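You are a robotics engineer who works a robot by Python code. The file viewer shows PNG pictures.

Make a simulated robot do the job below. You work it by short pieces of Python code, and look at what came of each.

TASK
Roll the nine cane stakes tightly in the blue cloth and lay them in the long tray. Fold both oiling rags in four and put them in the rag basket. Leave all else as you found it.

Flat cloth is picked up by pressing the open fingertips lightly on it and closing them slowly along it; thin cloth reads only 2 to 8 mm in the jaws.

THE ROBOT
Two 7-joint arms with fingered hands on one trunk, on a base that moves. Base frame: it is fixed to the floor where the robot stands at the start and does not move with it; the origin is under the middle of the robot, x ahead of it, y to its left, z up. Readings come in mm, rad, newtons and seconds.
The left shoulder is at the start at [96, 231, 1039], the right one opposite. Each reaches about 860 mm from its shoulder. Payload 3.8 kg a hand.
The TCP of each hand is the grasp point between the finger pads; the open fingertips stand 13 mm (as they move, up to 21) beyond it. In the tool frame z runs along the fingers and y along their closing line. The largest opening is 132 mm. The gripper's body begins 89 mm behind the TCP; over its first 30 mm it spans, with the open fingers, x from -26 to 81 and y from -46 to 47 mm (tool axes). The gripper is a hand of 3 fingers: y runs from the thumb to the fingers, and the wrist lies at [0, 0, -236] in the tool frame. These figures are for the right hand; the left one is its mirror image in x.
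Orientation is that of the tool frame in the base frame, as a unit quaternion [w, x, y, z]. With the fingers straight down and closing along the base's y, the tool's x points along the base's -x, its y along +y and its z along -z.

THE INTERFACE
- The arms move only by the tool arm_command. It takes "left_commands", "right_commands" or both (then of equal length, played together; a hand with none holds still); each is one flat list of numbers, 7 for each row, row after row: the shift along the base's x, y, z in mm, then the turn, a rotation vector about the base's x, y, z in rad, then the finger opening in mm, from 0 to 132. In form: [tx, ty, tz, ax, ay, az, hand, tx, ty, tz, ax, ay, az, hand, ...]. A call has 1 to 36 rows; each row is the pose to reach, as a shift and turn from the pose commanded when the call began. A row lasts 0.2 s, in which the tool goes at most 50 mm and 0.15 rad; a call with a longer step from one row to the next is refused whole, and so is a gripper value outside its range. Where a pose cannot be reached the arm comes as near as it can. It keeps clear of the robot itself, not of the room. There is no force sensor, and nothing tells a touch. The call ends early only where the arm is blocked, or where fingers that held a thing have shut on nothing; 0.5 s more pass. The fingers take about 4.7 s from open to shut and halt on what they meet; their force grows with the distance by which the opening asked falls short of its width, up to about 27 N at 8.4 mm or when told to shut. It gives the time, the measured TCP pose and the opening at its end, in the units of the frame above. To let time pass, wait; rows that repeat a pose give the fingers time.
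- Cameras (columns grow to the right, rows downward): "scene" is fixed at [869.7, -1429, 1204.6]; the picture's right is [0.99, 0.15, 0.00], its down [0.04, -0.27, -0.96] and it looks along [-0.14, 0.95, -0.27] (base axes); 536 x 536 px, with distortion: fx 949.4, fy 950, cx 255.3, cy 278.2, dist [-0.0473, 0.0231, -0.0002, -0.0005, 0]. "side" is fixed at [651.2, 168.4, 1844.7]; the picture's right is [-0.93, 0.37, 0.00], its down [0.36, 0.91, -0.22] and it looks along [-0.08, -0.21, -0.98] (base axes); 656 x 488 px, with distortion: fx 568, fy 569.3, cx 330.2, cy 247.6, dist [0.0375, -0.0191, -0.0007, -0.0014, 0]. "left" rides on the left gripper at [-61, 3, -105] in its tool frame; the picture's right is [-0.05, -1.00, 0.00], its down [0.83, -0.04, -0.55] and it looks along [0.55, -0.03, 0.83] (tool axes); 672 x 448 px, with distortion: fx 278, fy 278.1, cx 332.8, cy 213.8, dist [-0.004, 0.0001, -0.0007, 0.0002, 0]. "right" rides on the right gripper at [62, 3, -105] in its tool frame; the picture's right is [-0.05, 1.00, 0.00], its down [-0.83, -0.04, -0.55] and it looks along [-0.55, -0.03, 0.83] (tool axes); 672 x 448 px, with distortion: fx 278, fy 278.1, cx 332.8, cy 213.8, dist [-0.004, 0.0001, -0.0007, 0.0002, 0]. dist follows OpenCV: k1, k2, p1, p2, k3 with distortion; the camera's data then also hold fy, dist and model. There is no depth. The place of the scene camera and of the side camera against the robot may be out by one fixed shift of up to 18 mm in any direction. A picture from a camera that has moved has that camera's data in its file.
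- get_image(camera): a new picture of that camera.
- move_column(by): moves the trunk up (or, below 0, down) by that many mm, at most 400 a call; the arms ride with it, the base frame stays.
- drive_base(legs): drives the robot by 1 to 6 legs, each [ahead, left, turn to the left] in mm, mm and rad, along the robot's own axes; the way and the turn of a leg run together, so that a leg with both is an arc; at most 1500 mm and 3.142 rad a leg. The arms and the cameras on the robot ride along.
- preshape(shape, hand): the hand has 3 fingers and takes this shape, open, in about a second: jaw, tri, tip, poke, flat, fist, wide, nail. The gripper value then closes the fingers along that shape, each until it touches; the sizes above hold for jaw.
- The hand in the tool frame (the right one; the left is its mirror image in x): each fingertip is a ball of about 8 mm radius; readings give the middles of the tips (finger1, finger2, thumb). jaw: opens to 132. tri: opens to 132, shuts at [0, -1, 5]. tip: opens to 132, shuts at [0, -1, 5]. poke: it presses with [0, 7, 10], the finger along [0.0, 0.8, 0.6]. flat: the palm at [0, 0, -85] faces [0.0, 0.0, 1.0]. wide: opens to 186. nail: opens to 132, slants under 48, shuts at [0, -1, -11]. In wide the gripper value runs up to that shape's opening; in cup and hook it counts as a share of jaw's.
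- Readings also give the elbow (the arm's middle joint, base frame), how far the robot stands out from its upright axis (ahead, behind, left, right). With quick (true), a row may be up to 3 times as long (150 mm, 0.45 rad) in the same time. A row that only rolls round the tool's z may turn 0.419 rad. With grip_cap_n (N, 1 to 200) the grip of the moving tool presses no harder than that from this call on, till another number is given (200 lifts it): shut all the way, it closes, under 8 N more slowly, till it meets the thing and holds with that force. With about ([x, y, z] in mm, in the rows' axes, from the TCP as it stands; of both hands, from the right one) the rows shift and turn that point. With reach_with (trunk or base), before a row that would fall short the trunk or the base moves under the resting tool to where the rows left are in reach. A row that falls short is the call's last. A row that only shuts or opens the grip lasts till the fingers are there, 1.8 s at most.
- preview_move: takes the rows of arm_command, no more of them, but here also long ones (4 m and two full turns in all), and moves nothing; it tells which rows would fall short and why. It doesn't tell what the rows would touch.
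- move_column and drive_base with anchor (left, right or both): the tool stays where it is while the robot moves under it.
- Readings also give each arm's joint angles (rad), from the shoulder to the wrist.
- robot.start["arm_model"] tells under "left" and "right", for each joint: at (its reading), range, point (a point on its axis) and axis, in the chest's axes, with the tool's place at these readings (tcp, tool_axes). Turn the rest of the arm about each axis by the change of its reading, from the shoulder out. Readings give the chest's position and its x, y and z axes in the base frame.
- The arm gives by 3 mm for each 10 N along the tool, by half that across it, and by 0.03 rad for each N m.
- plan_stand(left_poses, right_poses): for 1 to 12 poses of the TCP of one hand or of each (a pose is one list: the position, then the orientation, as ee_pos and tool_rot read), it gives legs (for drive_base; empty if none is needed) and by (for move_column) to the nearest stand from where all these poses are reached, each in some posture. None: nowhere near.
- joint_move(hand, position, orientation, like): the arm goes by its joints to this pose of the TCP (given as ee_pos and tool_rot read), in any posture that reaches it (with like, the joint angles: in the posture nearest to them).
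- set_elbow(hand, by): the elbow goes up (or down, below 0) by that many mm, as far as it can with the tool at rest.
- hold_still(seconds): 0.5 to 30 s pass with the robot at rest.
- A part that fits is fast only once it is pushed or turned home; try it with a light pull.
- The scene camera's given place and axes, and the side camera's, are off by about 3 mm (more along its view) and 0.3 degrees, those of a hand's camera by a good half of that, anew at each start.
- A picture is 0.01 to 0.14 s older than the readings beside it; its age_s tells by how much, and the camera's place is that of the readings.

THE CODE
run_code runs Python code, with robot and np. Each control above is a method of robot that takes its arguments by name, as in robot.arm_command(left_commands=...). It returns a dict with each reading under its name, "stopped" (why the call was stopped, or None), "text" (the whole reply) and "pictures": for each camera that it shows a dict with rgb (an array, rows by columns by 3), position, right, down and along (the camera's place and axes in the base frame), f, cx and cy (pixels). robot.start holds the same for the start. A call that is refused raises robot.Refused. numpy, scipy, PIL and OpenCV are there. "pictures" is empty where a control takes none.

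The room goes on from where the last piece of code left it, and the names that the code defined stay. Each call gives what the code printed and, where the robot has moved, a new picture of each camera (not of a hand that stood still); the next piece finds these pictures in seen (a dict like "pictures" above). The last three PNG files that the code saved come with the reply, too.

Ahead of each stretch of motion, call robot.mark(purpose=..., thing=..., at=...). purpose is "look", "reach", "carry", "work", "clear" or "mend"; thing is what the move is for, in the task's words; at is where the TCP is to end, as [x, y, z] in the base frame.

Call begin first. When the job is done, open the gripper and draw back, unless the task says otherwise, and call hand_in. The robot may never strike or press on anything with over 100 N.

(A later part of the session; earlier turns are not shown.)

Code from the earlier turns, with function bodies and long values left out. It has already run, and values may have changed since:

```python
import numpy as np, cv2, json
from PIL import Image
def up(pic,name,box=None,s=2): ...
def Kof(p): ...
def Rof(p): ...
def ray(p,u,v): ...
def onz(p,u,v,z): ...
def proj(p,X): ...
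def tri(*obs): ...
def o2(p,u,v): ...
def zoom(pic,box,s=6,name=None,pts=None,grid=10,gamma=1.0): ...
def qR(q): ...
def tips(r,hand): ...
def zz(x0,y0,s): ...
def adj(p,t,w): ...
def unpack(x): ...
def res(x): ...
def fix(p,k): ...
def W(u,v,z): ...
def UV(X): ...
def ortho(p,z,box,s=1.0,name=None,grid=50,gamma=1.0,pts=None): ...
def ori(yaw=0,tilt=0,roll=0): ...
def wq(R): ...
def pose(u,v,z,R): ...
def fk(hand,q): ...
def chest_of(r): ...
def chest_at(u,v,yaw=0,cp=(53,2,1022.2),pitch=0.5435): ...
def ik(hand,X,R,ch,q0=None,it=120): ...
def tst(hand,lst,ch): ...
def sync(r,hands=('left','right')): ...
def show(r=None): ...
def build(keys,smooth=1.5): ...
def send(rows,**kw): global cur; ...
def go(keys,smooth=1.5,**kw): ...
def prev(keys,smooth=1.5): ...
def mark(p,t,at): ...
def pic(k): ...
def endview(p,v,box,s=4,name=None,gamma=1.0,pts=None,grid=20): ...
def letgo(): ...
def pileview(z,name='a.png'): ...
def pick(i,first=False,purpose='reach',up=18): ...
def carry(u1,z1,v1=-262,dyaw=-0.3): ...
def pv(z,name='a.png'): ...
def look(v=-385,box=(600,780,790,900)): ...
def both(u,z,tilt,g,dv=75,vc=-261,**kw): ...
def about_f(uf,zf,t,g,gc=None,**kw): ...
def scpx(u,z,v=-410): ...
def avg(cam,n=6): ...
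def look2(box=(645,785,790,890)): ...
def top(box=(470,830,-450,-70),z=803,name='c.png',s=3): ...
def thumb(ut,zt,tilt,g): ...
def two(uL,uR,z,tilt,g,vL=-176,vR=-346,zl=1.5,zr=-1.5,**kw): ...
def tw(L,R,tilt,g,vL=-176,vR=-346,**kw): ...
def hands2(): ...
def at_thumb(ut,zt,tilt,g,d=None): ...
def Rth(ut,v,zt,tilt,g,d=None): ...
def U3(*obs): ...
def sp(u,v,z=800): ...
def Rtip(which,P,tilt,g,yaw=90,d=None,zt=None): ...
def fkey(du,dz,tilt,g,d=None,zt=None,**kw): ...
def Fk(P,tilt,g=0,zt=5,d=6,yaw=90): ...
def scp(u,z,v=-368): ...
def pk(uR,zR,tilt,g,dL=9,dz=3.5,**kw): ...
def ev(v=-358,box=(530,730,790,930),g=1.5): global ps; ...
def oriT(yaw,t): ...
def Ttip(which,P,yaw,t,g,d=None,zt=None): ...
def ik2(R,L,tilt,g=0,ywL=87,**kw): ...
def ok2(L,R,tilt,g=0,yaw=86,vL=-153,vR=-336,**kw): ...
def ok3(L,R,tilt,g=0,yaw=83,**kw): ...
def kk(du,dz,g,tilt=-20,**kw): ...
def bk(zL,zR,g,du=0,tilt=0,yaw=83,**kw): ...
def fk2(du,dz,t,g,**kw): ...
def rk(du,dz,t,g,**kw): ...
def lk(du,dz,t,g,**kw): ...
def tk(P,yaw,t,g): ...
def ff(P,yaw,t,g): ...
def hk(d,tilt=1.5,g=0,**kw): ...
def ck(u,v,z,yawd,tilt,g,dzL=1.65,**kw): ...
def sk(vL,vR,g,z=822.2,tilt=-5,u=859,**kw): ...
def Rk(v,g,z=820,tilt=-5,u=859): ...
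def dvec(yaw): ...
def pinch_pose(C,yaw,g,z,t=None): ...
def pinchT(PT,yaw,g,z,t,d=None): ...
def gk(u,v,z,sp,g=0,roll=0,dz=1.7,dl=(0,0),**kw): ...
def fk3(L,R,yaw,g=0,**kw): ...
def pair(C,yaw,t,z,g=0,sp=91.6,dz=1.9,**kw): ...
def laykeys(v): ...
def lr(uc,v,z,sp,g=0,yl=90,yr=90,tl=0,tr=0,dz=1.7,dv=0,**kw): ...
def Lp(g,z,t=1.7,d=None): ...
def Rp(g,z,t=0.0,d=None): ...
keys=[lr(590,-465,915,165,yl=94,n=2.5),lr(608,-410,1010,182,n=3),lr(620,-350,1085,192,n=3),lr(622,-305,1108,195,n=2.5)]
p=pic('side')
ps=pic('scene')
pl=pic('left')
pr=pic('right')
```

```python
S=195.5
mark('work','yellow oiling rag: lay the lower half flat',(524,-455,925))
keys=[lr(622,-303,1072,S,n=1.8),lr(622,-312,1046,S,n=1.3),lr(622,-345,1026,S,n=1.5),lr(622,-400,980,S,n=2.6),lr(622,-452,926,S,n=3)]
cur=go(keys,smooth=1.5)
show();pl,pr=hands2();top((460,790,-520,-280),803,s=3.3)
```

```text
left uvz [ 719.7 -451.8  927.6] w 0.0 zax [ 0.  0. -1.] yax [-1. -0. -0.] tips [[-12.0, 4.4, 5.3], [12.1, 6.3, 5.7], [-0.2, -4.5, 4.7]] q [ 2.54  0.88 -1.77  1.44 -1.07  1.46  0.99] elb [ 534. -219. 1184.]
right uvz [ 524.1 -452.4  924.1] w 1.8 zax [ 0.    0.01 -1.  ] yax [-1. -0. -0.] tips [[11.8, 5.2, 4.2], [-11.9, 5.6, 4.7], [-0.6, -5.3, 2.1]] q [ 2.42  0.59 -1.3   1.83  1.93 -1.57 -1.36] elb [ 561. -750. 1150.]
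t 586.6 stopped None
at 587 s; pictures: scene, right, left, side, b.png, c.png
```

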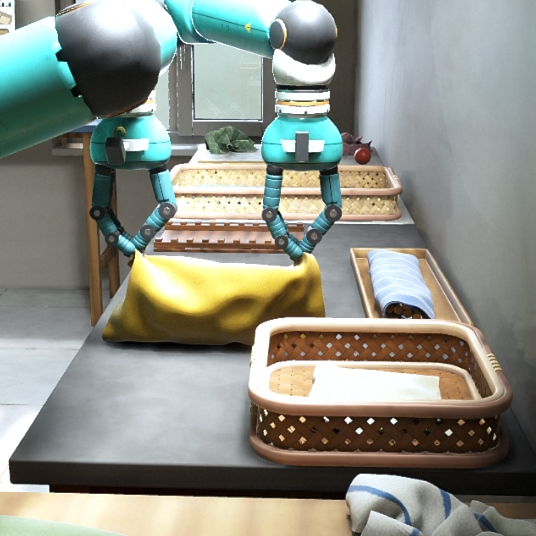

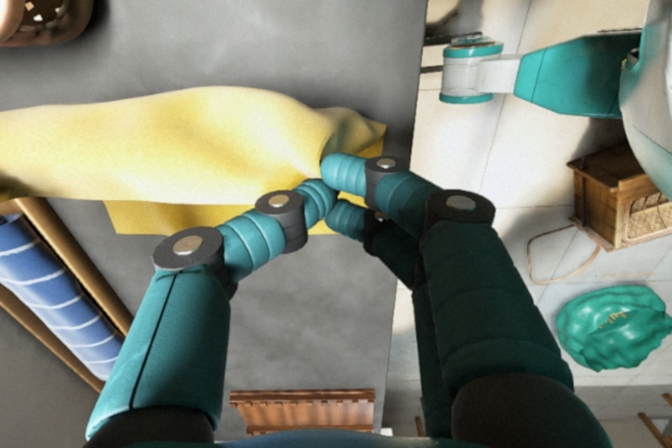

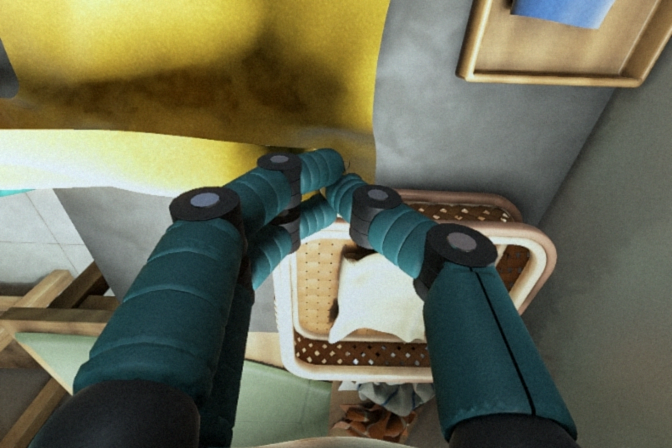

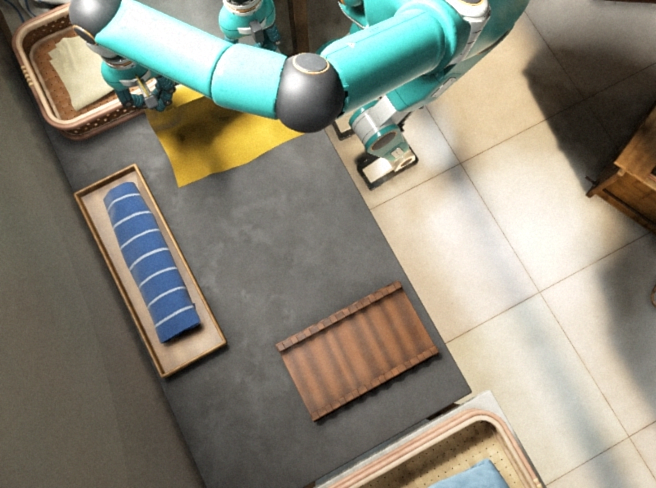

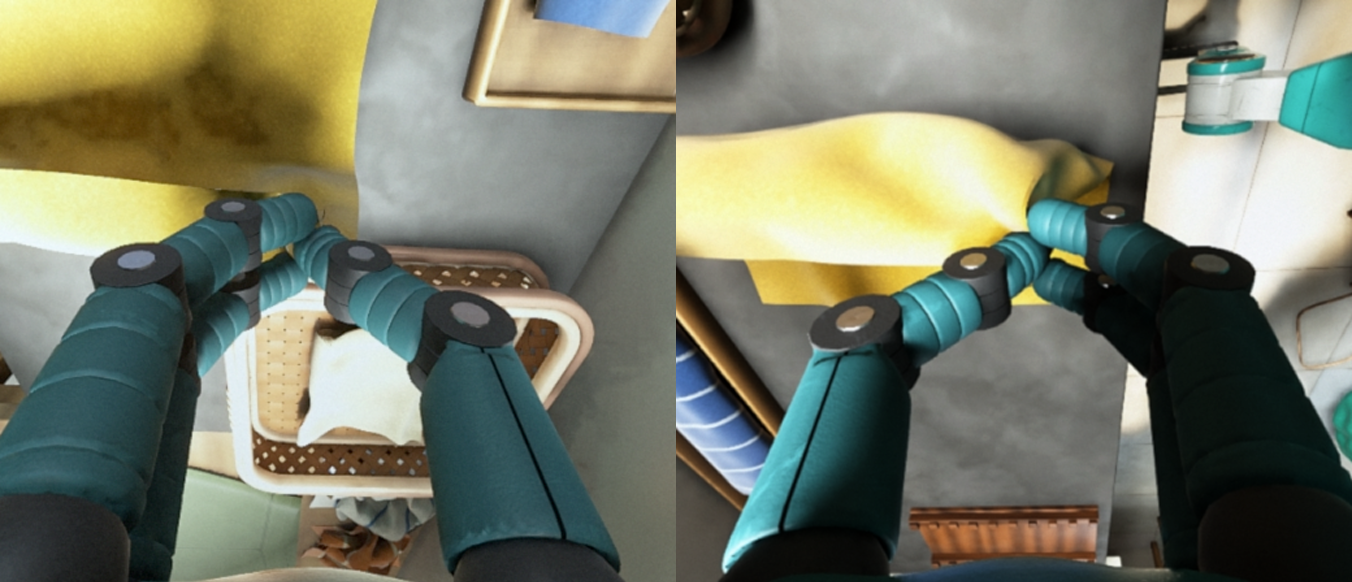

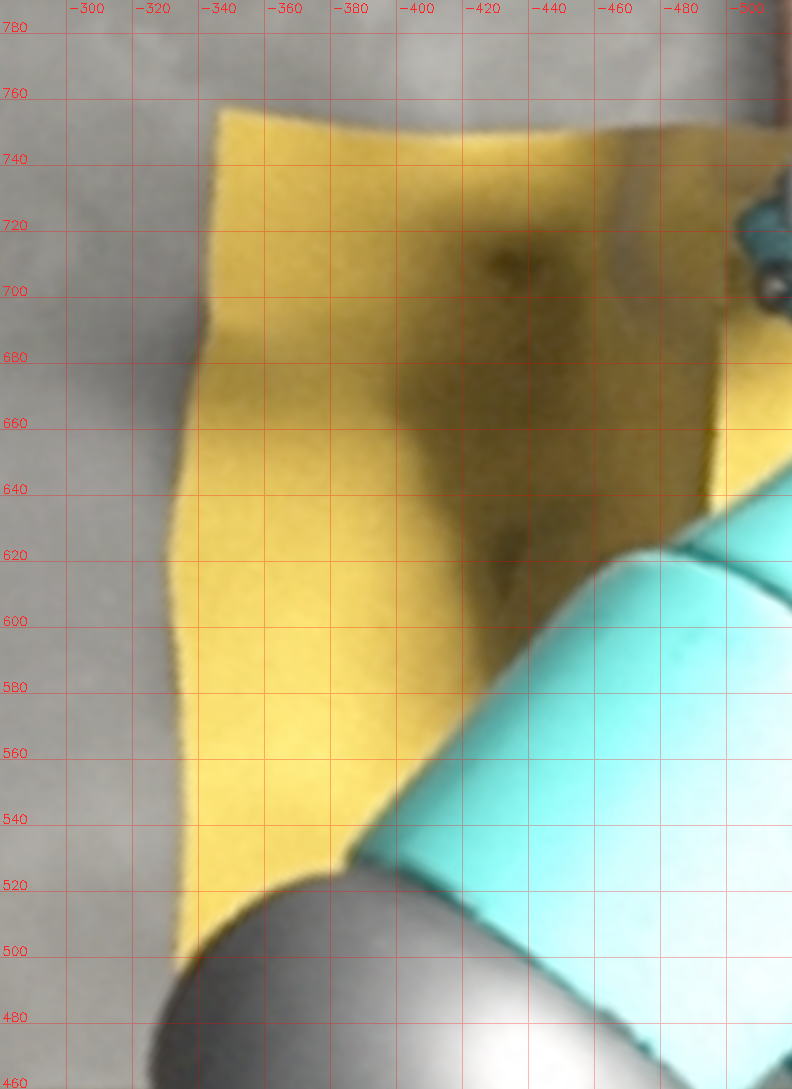

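```python
mark('work','yellow oiling rag: first fold',(524,-350,838))
keys=[lr(622,-425,918,S,n=1.3),lr(622,-395,898,S,dv=-1,n=1.5),lr(622,-370,870,S,dv=-3,n=1.6),lr(622,-355,840,S,dv=-4,n=2)]
cur=go(keys,smooth=1.3)
show();pl,pr=hands2()
a=ortho(pl,803,(460,790,-500,-290),2.9,None,grid=10,gamma=0.9);b=ortho(pr,800,(460,790,-500,-290),2.9,None,grid=10,gamma=1.2)
Image.fromarray(np.hstack([a,b])).save('a.png');top((460,790,-520,-280),803,s=3.3)
```

```text
left uvz [ 719.3 -358.6  841.8] w 0.0 zax [-0. -0. -1.] yax [-1. -0.  0.] tips [[-12.0, 4.4, 5.3], [12.1, 6.3, 5.7], [-0.2, -4.5, 4.7]] q [ 2.41  1.1  -1.86  1.62 -1.19  1.29  0.91] elb [ 520. -147. 1149.]
right uvz [ 524.5 -351.   838.4] w 1.8 zax [-0.  0. -1.] yax [-1. -0.  0.] tips [[11.8, 5.2, 4.2], [-11.9, 5.6, 4.7], [-0.6, -5.3, 2.1]] q [ 2.35  0.24 -1.41  1.52  1.78 -1.46 -1.38] elb [ 554. -649. 1099.]
t 588.9 stopped None
at 589 s; pictures: scene, right, left, side, b.png, a.png, c.png
```

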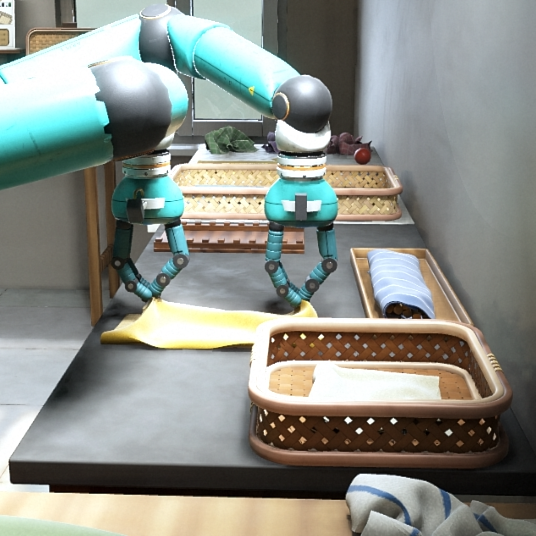

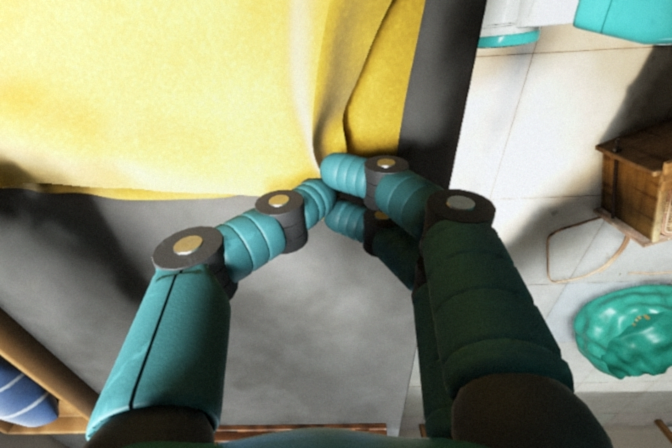

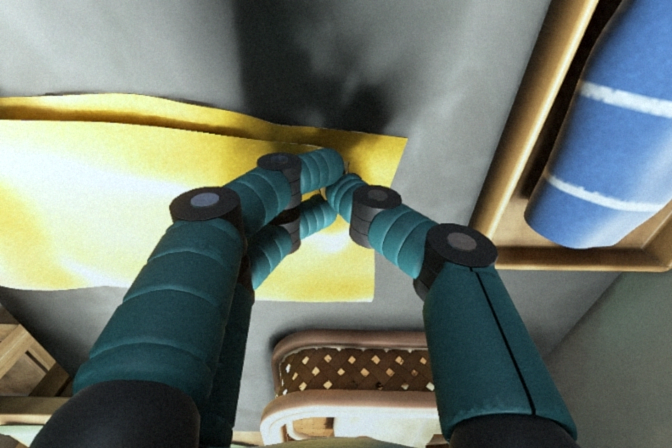

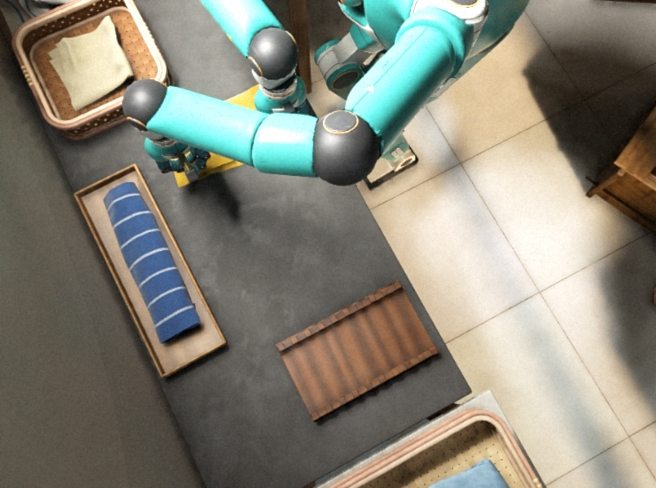

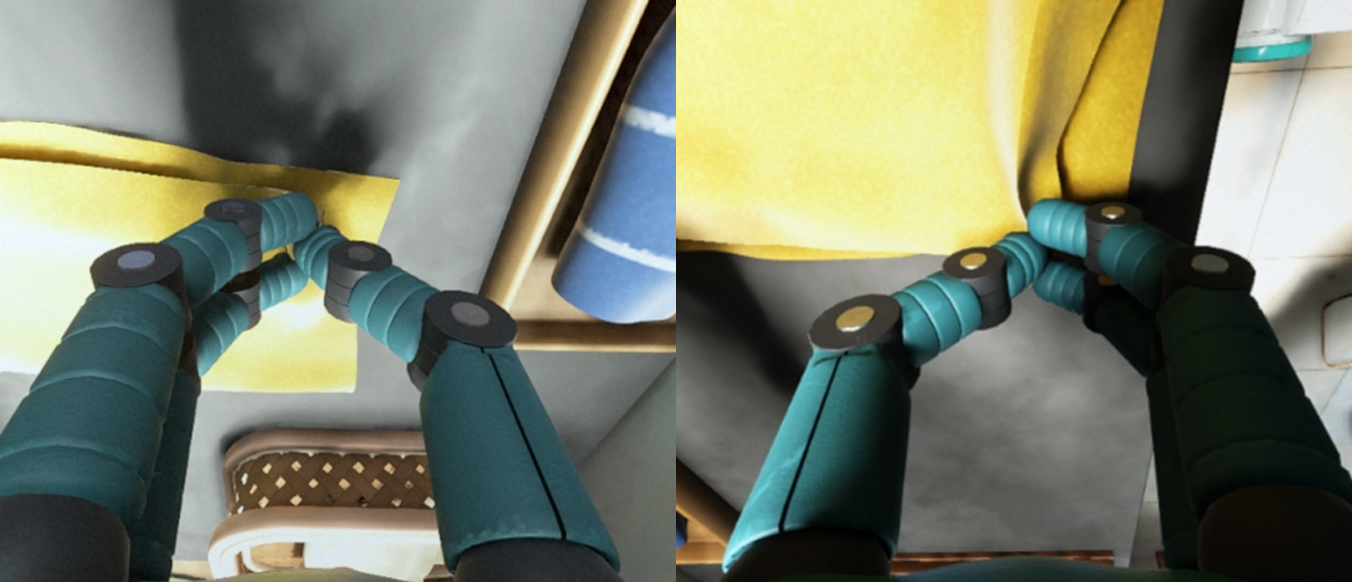

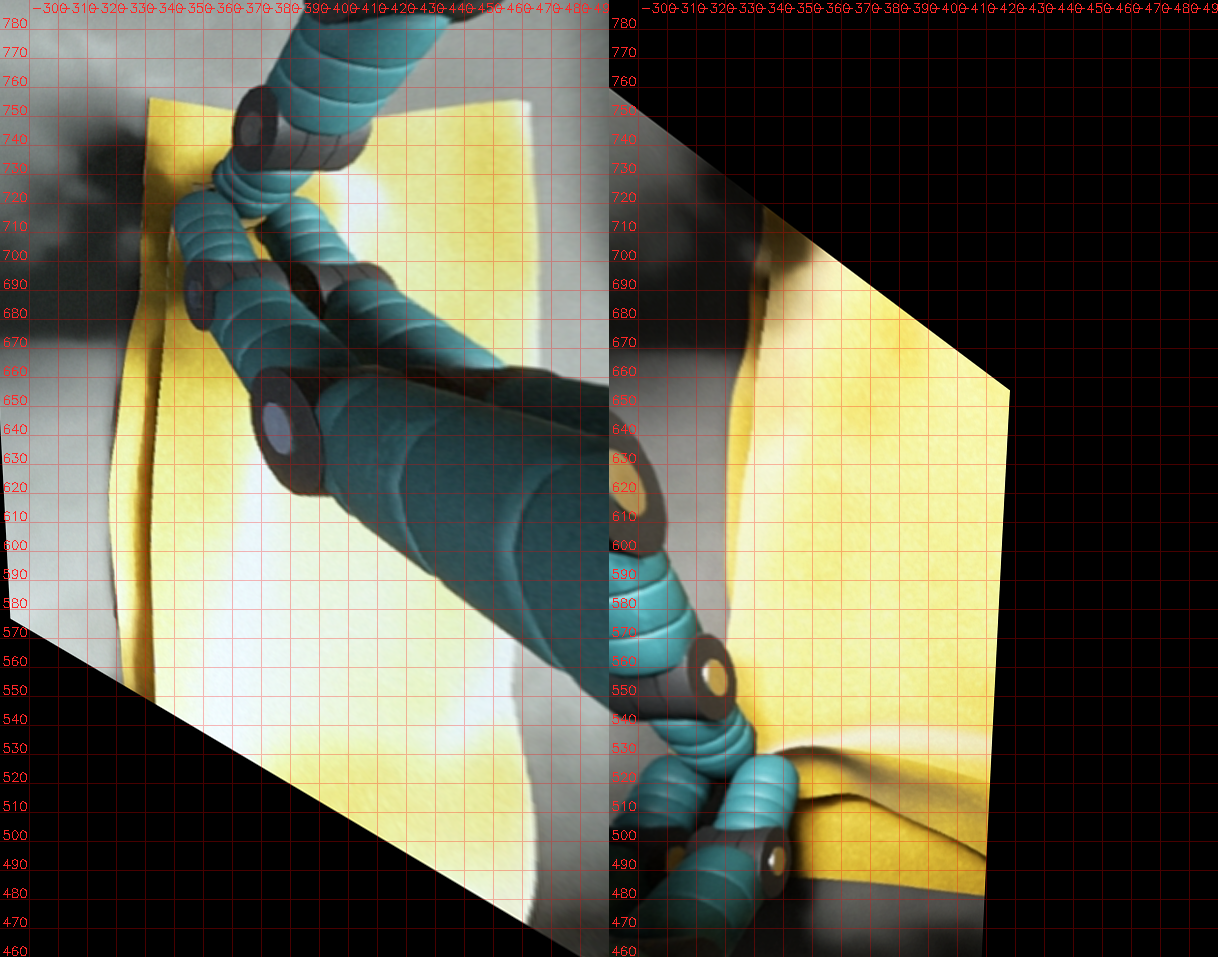

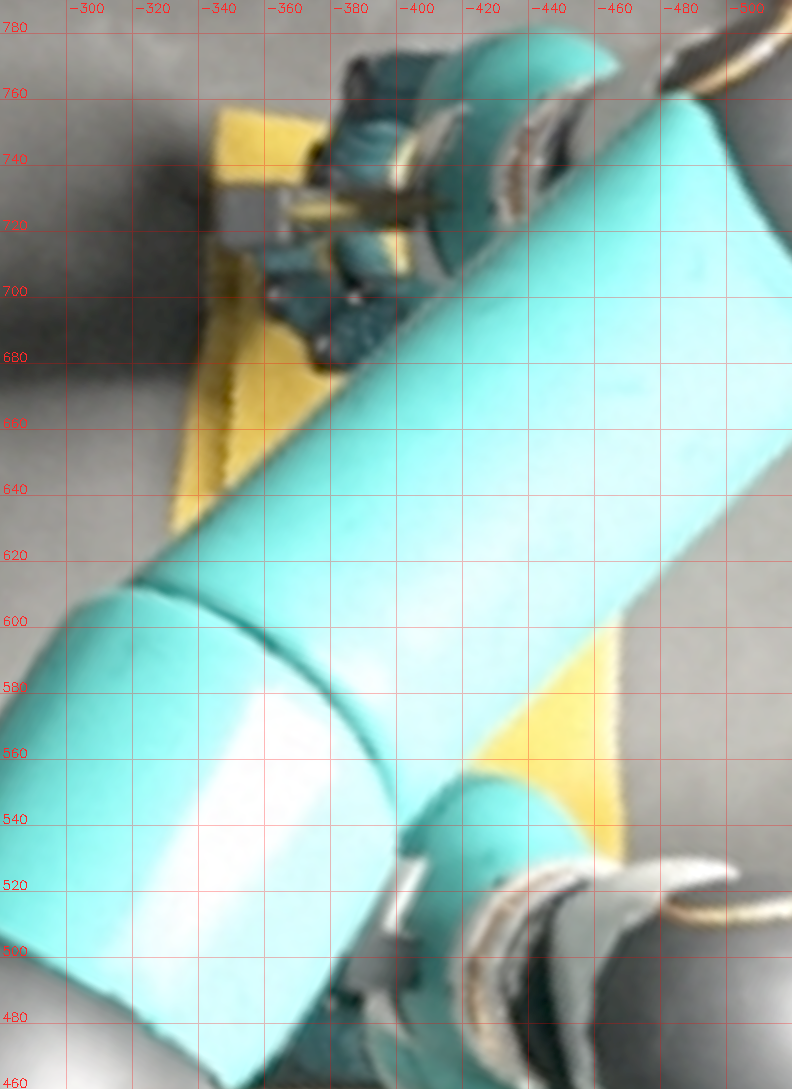

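```python
L0=np.array([720.5,-353,820.0]);R0=np.array([523.5,-349,817.0])
g1=24;sh=(g1+17.5-11.5)/2
mark('work','yellow oiling rag: lay the corners down',tuple(R0))
keys=[fk3(tuple(L0),tuple(R0),90,0,n=2.5),
      fk3(tuple(L0+[sh,0,0]),tuple(R0-[sh,0,0]),90,g1,n=5.5)]
cur=go(keys,smooth=1.0)
show();pl,pr=hands2();ps=avg('scene',4);endview(ps,-350,(460,790,780,880),4,'a.png',grid=10,gamma=1.6)
Image.fromarray(np.hstack([zoom(pl,(250,100,430,260),3.6,gamma=1.0),zoom(pr,(240,80,420,240),3.6,gamma=1.1)])).save('c.png')
```

```text
left uvz [ 734.8 -352.5  819.7] w 24.5 zax [-0.  0. -1.] yax [-1. -0.  0.] tips [[-12.0, 20.5, 5.0], [11.8, 19.8, 4.8], [-0.3, -20.8, 3.7]] q [ 2.35  1.07 -1.86  1.56 -1.21  1.27  0.87] elb [ 528. -152. 1135.]
right uvz [ 508.5 -348.8  816.9] w 24.8 zax [-0.  0. -1.] yax [-1. -0.  0.] tips [[12.0, 19.8, 4.8], [-12.3, 19.4, 5.2], [0.1, -20.3, 4.0]] q [ 2.34  0.22 -1.45  1.56  1.76 -1.42 -1.32] elb [ 554. -643. 1092.]
t 591.1 stopped None
at 591 s; pictures: scene, right, left, side, b.png, a.png, c.png
```

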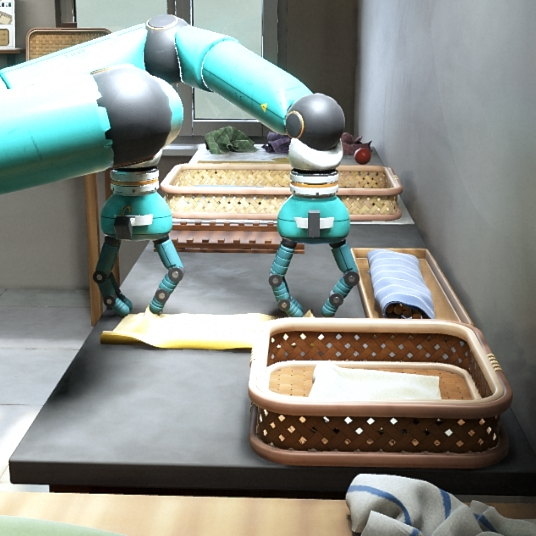

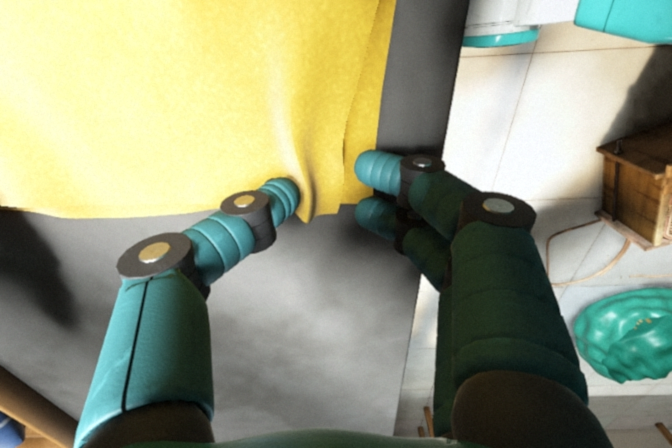

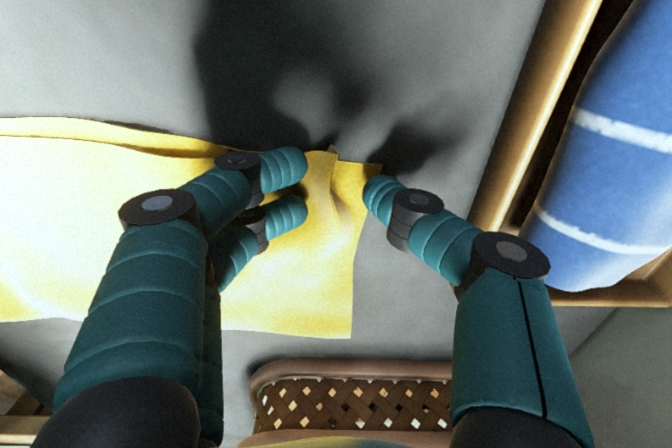

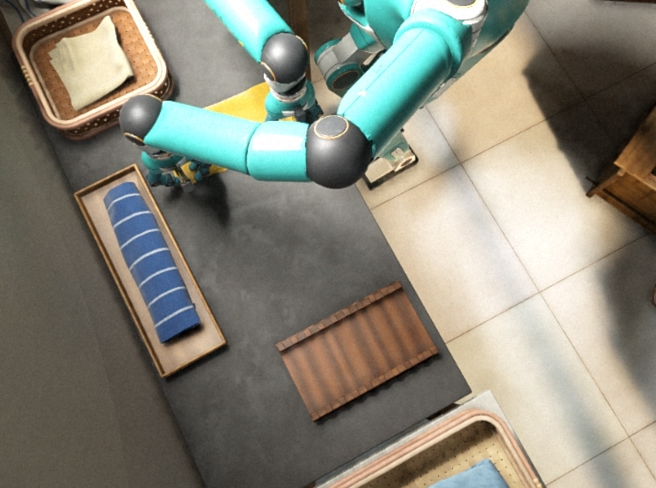

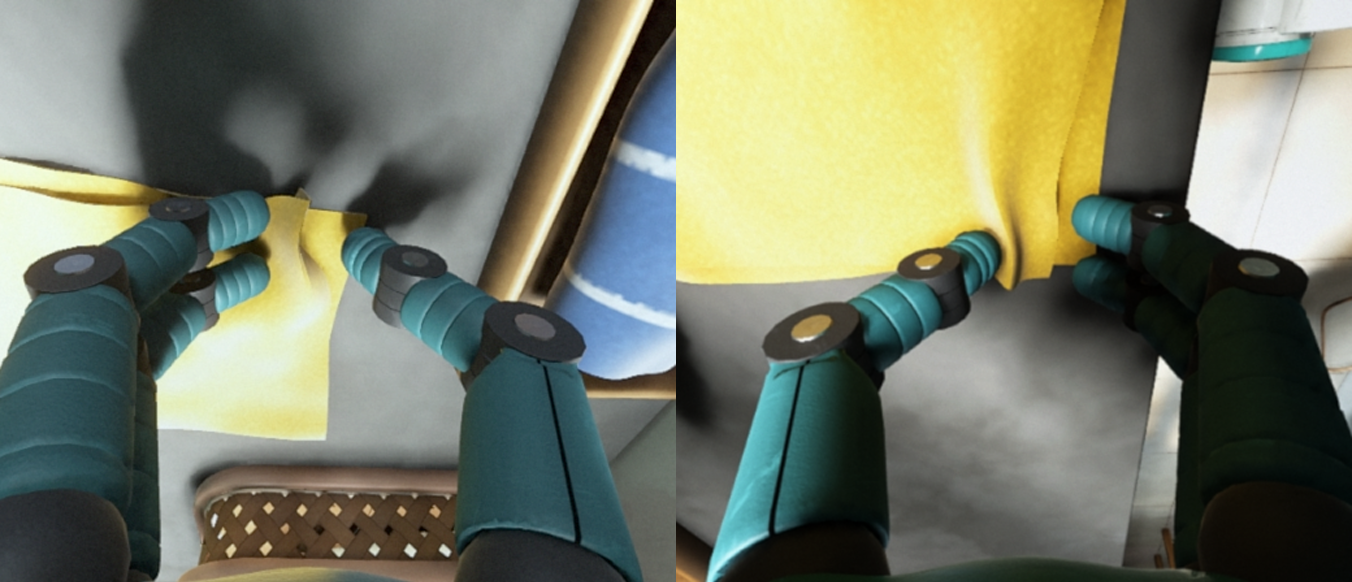

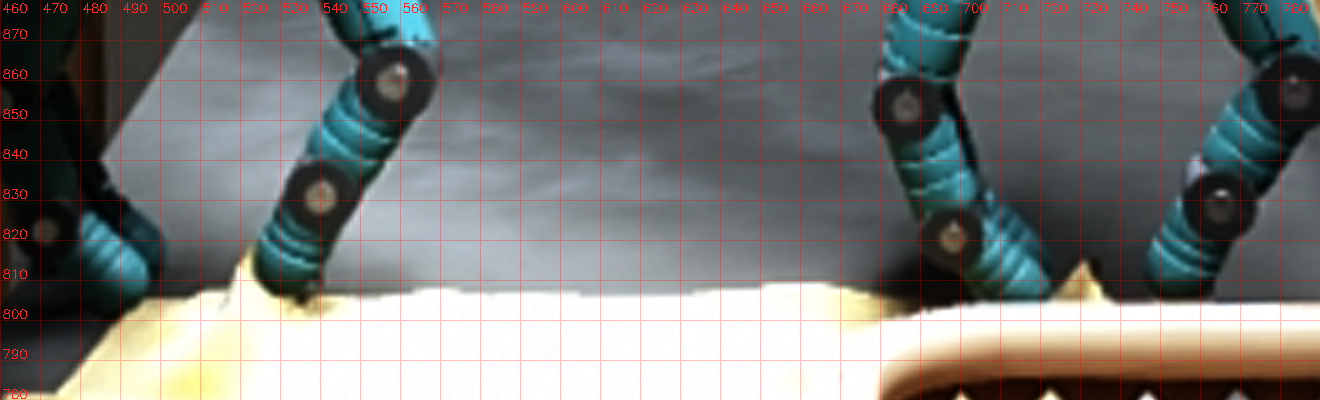

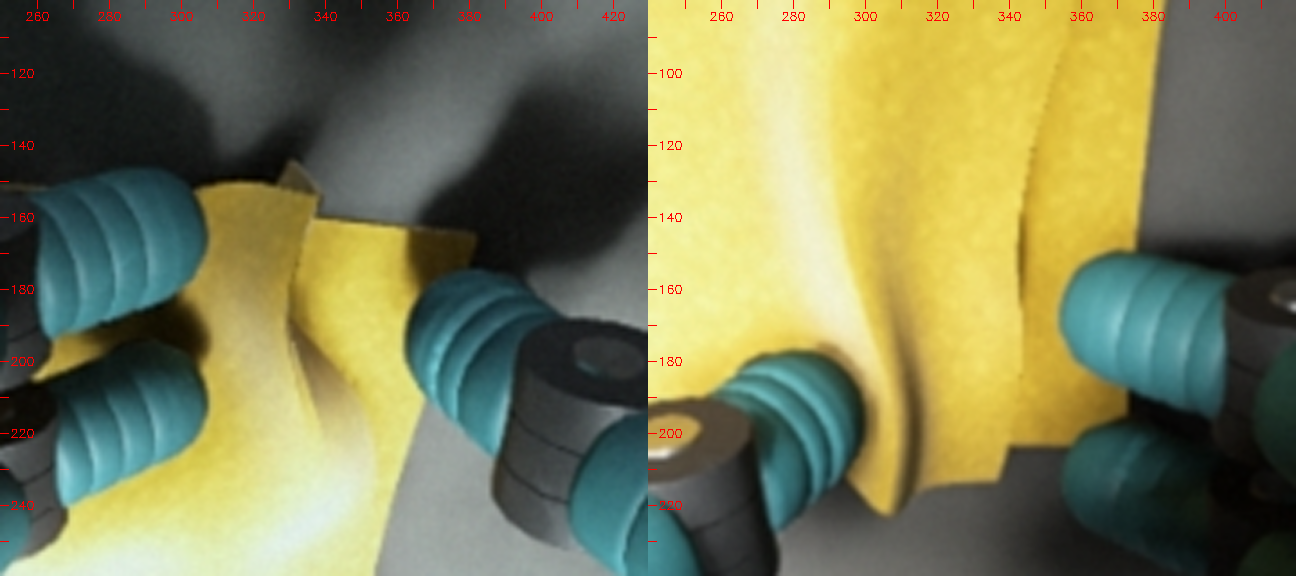

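```python
mark('reach','yellow oiling rag: its middle line',(600,-452,878))
keys=[dict(L=((735,-352.5,836),oriT(90,0),26),R=((507,-349,833),oriT(90,0),26),n=1.6),
      dict(L=((728,-351,866),oriT(90,0),34),R=((512,-378,864),oriT(90,0),34),n=1.8),
      dict(L=((690,-349,880),oriT(90,0),42),R=((545,-438,878),oriT(90,0),42),n=2),
      dict(L=((634,-351,880),oriT(90,0.6),48),R=((606,-452,878),oriT(90,0.6),48),n=2)]
r=robot.preview_move(**{hd+'_commands':[round(float(x),4) for x in A.ravel()] for hd,A in build(keys,1.2).items()});print(r['text'][:300])
if 'every row is in reach' in r['text']:
    cur=go(keys,smooth=1.2)
    show();pl,pr=hands2()
    a=ortho(pl,803,(460,790,-500,-290),2.9,None,grid=20,gamma=1.0);b=ortho(pr,800,(460,790,-500,-290),2.9,None,grid=20,gamma=1.2)
    Image.fromarray(np.hstack([a,b])).save('a.png');top((460,790,-520,-280),803,s=3.3)
```

```text
every row is in reach
left fingertips at the last pose, as now bent (base frame): [[646.0, -272.0, 875.0], [649.0, -295.0, 875.0], [688.0, -279.0, 876.0]]
right fingertips at the last pose, as now bent (base frame): [[632.0, -399.0, 873.0], [629.0, -375.0, 873.0], [671.0, -383.0, 874.0]]
left uvz [ 634.1 -350.8  880.4] w 47.5 zax [-0.01  0.   -1.  ] yax [-1.   -0.    0.01] tips [[-11.9, 31.5, 5.6], [11.4, 32.0, 4.7], [-0.4, -33.0, 3.8]] q [ 2.54  1.28 -1.86  1.97 -1.18  1.33  1.09] elb [ 476. -104. 1176.]
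right uvz [ 606.3 -451.8  877.9] w 47.9 zax [-0.01 -0.   -1.  ] yax [-1.   -0.    0.01] tips [[11.8, 31.7, 4.4], [-12.6, 32.4, 4.9], [0.2, -33.4, 3.6]] q [ 2.32  0.56 -1.39  1.6   1.83 -1.54 -1.6 ] elb [ 572. -749. 1115.]
t 593.4 stopped None
at 593 s; pictures: scene, right, left, side, b.png, a.png, c.png
```

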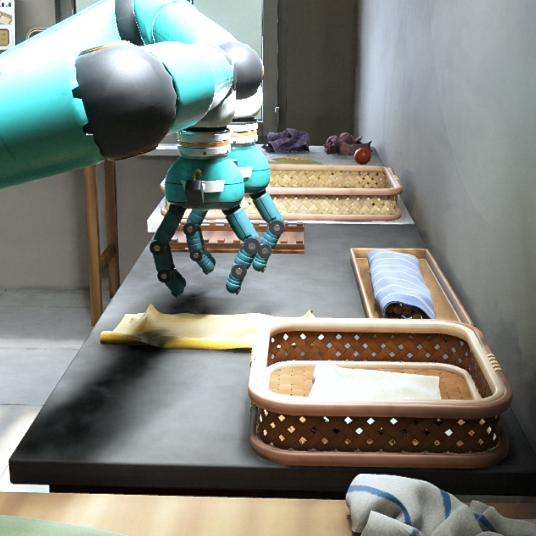

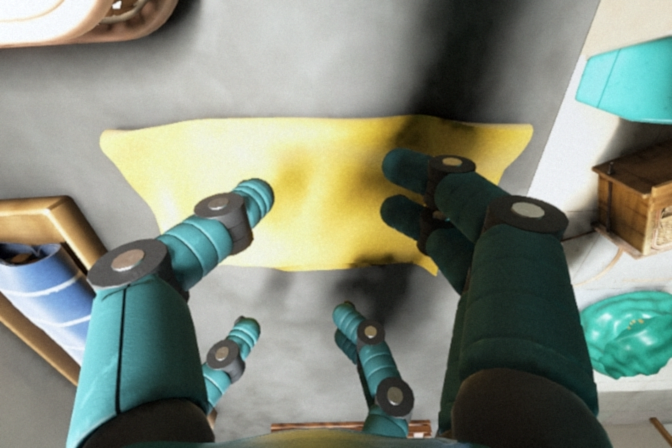

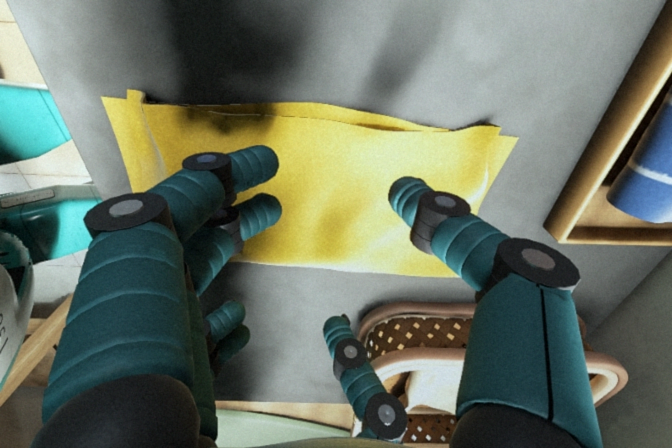

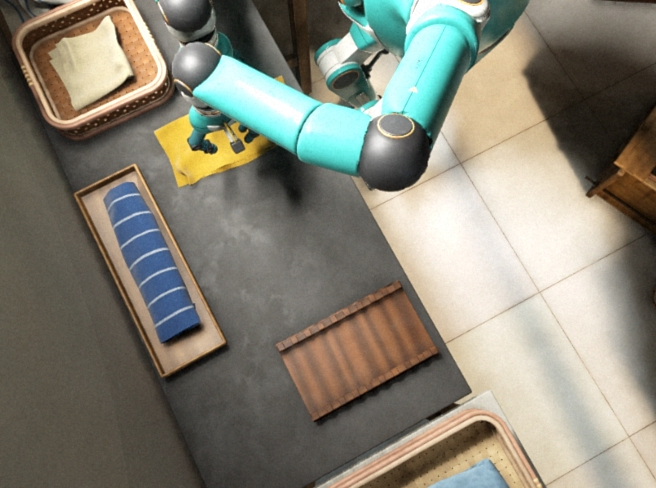

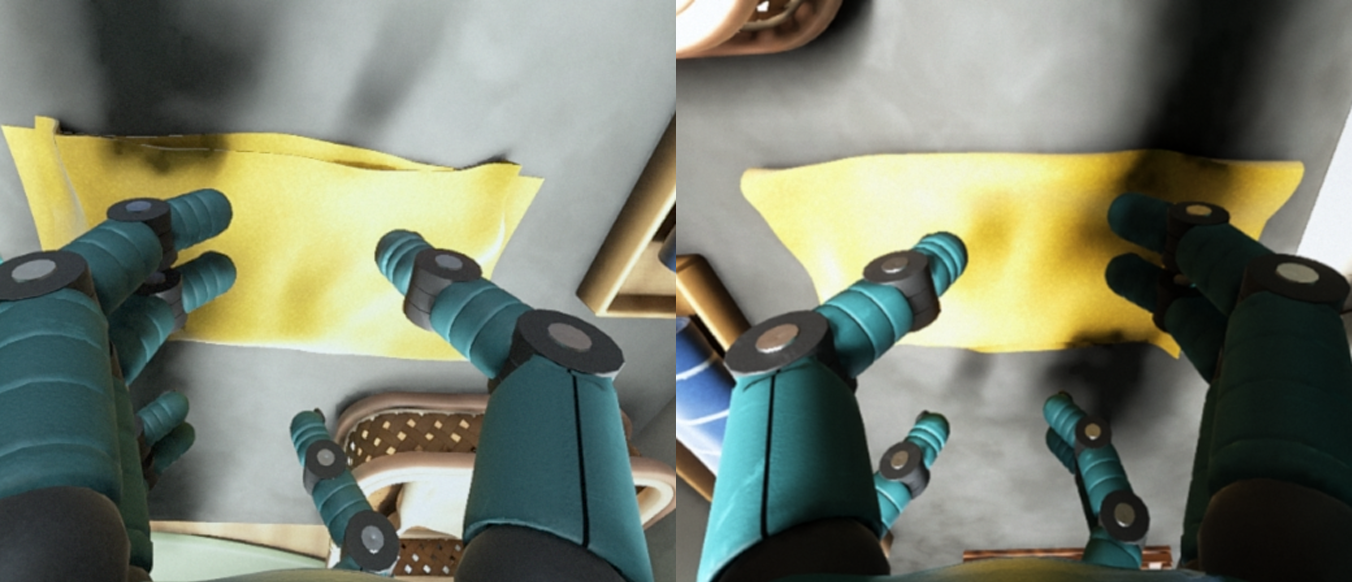

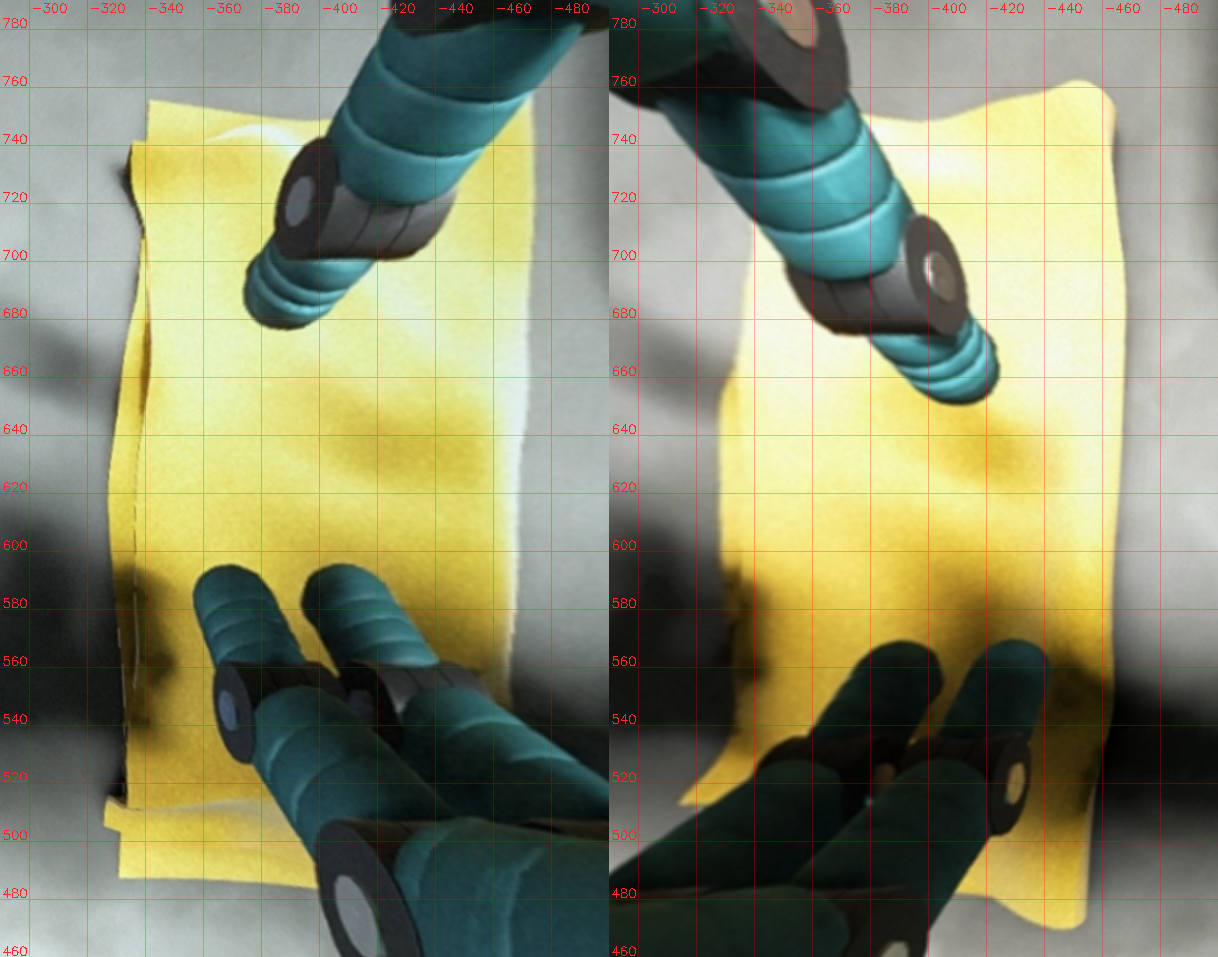

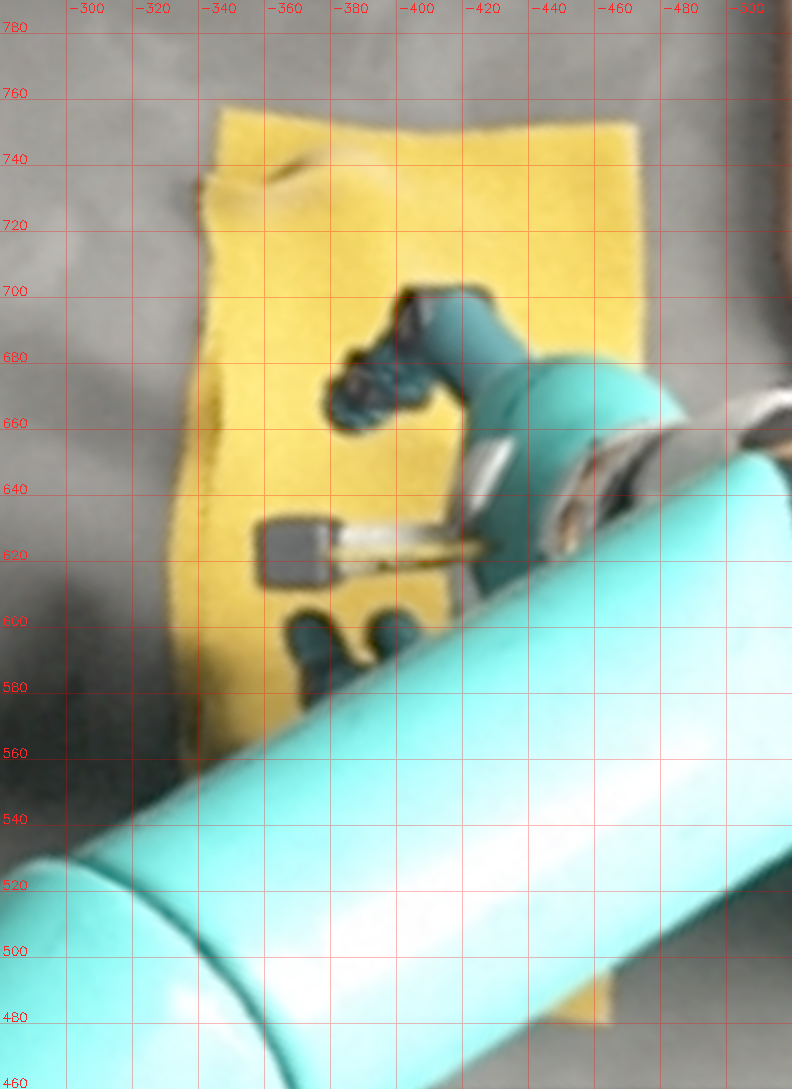

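```python
yw=88;e=np.array([np.cos(np.radians(yw)),np.sin(np.radians(yw))]);C=np.array([617,-399.])
CL=C+46*e;CR=C-46*e;print(CL,CR)
g=48
keys=[dict(L=pinch_pose(CL,yw,g,835,0.6),R=pinch_pose(CR,yw,g,832,0.6),n=2),
      dict(L=pinch_pose(CL,yw,g,817,0.6),R=pinch_pose(CR,yw,g,814,0.6),n=1.5),
      dict(L=pinch_pose(CL,yw,g,808.5,0.6),R=pinch_pose(CR,yw,g,805.3,0.6),n=2)]
mark('reach','yellow oiling rag: its middle line',(CR[0],CR[1],810))
cur=go(keys,smooth=1.2)
show();pl,pr=hands2()
print([UV(x).round(1) for x in tips(cur,'left')],[UV(x).round(1) for x in tips(cur,'right')])
```

```text
[ 618.60537685 -353.02802196] [ 615.39462315 -444.97197804]
left uvz [ 618.5 -353.1  815.9] w 47.9 zax [-0.01  0.   -1.  ] yax [-1.    0.04  0.01] tips [[-11.9, 31.5, 5.6], [11.4, 32.0, 4.7], [-0.4, -33.0, 3.8]] q [ 2.42  1.26 -1.89  2.06 -1.31  1.21  1.14] elb [ 490. -105. 1152.]
right uvz [ 615.  -444.8  812.3] w 48.2 zax [-0.01  0.   -1.  ] yax [-1.    0.04  0.01] tips [[12.1, 31.2, 5.3], [-12.6, 32.4, 4.9], [0.2, -33.4, 3.6]] q [ 2.23  0.51 -1.46  1.57  1.74 -1.44 -1.58] elb [ 578. -740. 1080.]
t 595.0 stopped None
[array([ 587.4, -340.1,  810.7]), array([ 586. , -363.3,  811.6]), array([ 651.4, -353.9,  811.7])] [array([ 583.3, -455.7,  807.3]), array([ 583.1, -431. ,  807.8]), array([ 648.3, -446.2,  808.3])]
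at 595 s; pictures: scene, right, left, side, b.png
```

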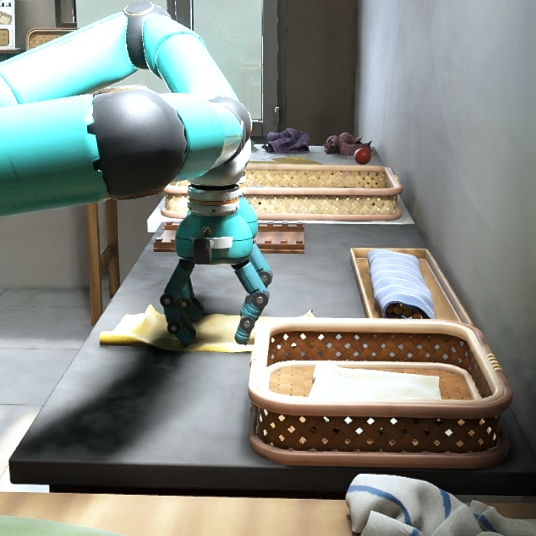

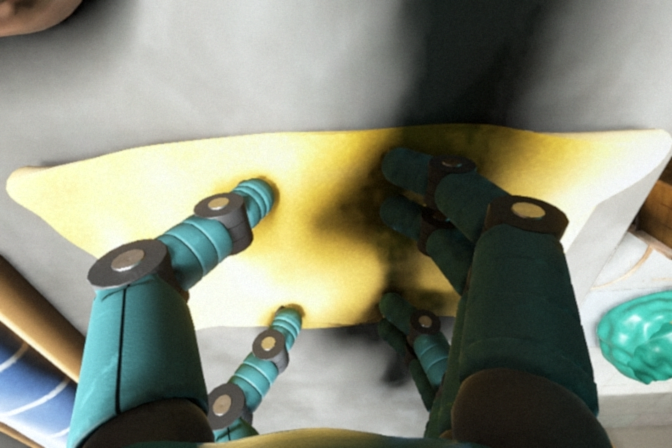

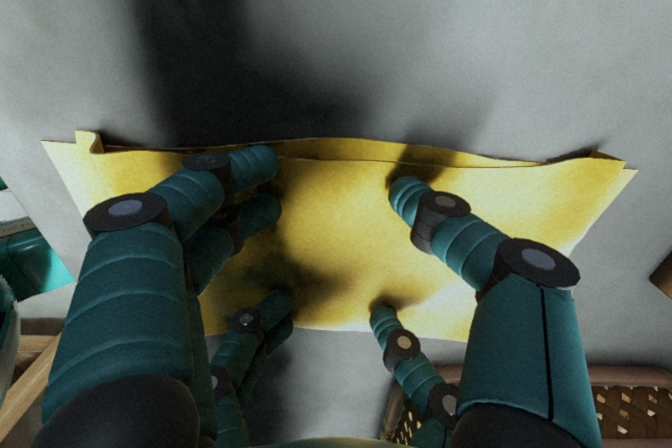

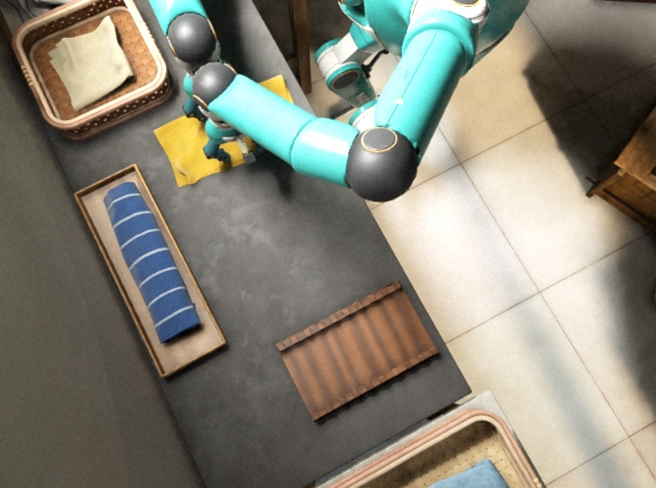

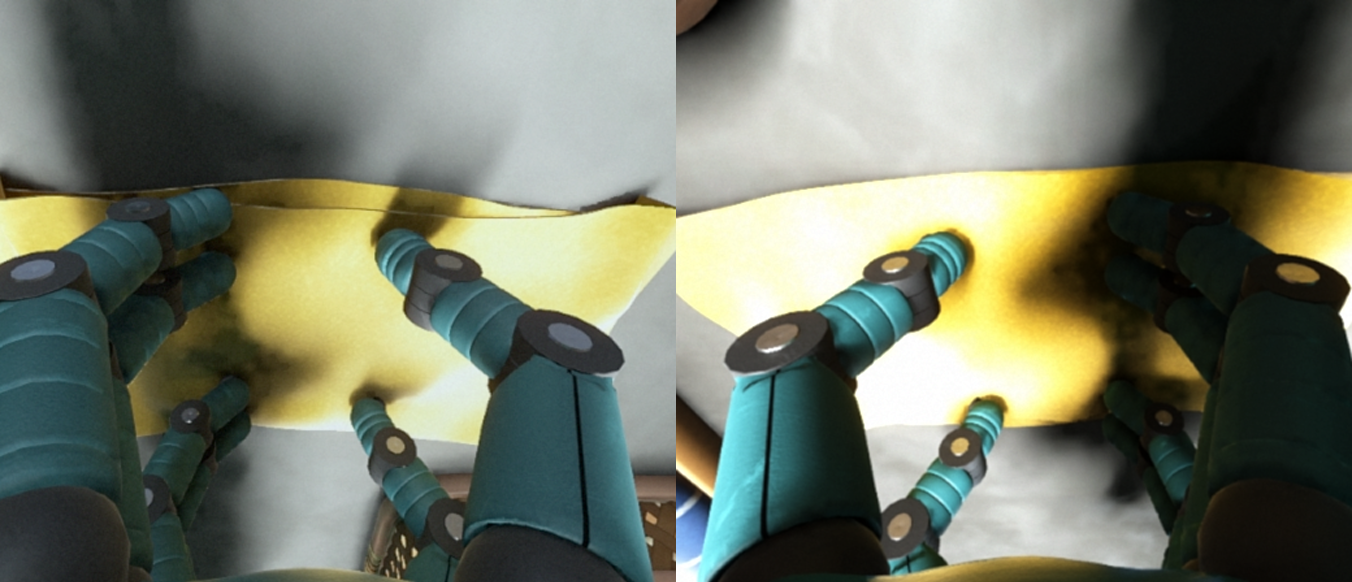

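```python
mark('work','yellow oiling rag: pinch the middle line',(CR[0],CR[1],810))
keys=[dict(L=pinch_pose(CL,yw,44,807.8,0.7),R=pinch_pose(CR,yw,44,804.4,0.7),n=1),
      dict(L=pinch_pose(CL,yw,24,808.5,0.7),R=pinch_pose(CR,yw,24,804.8,0.7),n=5)]
cur=go(keys,smooth=0.6)
show();pl,pr=hands2()
a=ortho(pl,803,(460,790,-500,-290),2.9,None,grid=20,gamma=0.9);b=ortho(pr,800,(460,790,-500,-290),2.9,None,grid=20,gamma=1.0)
Image.fromarray(np.hstack([a,b])).save('a.png');top((460,790,-520,-280),803,s=3.3)
```

```text
left uvz [ 618.2 -352.8  813.3] w 18.7 zax [-0.01  0.   -1.  ] yax [-1.    0.04  0.01] tips [[-11.0, 12.5, 1.4], [12.6, 11.8, 2.7], [0.3, -10.1, -0.1]] q [ 2.42  1.26 -1.89  2.06 -1.32  1.21  1.14] elb [ 490. -105. 1151.]
right uvz [ 615.1 -444.8  810.7] w 15.8 zax [-0.01  0.   -1.  ] yax [-1.    0.04  0.01] tips [[12.2, 12.3, 3.8], [-12.0, 11.9, 3.0], [0.6, -12.3, 2.2]] q [ 2.23  0.51 -1.46  1.57  1.73 -1.44 -1.57] elb [ 578. -741. 1079.]
t 597.5 stopped None
at 598 s; pictures: scene, right, left, side, b.png, a.png, c.png
```

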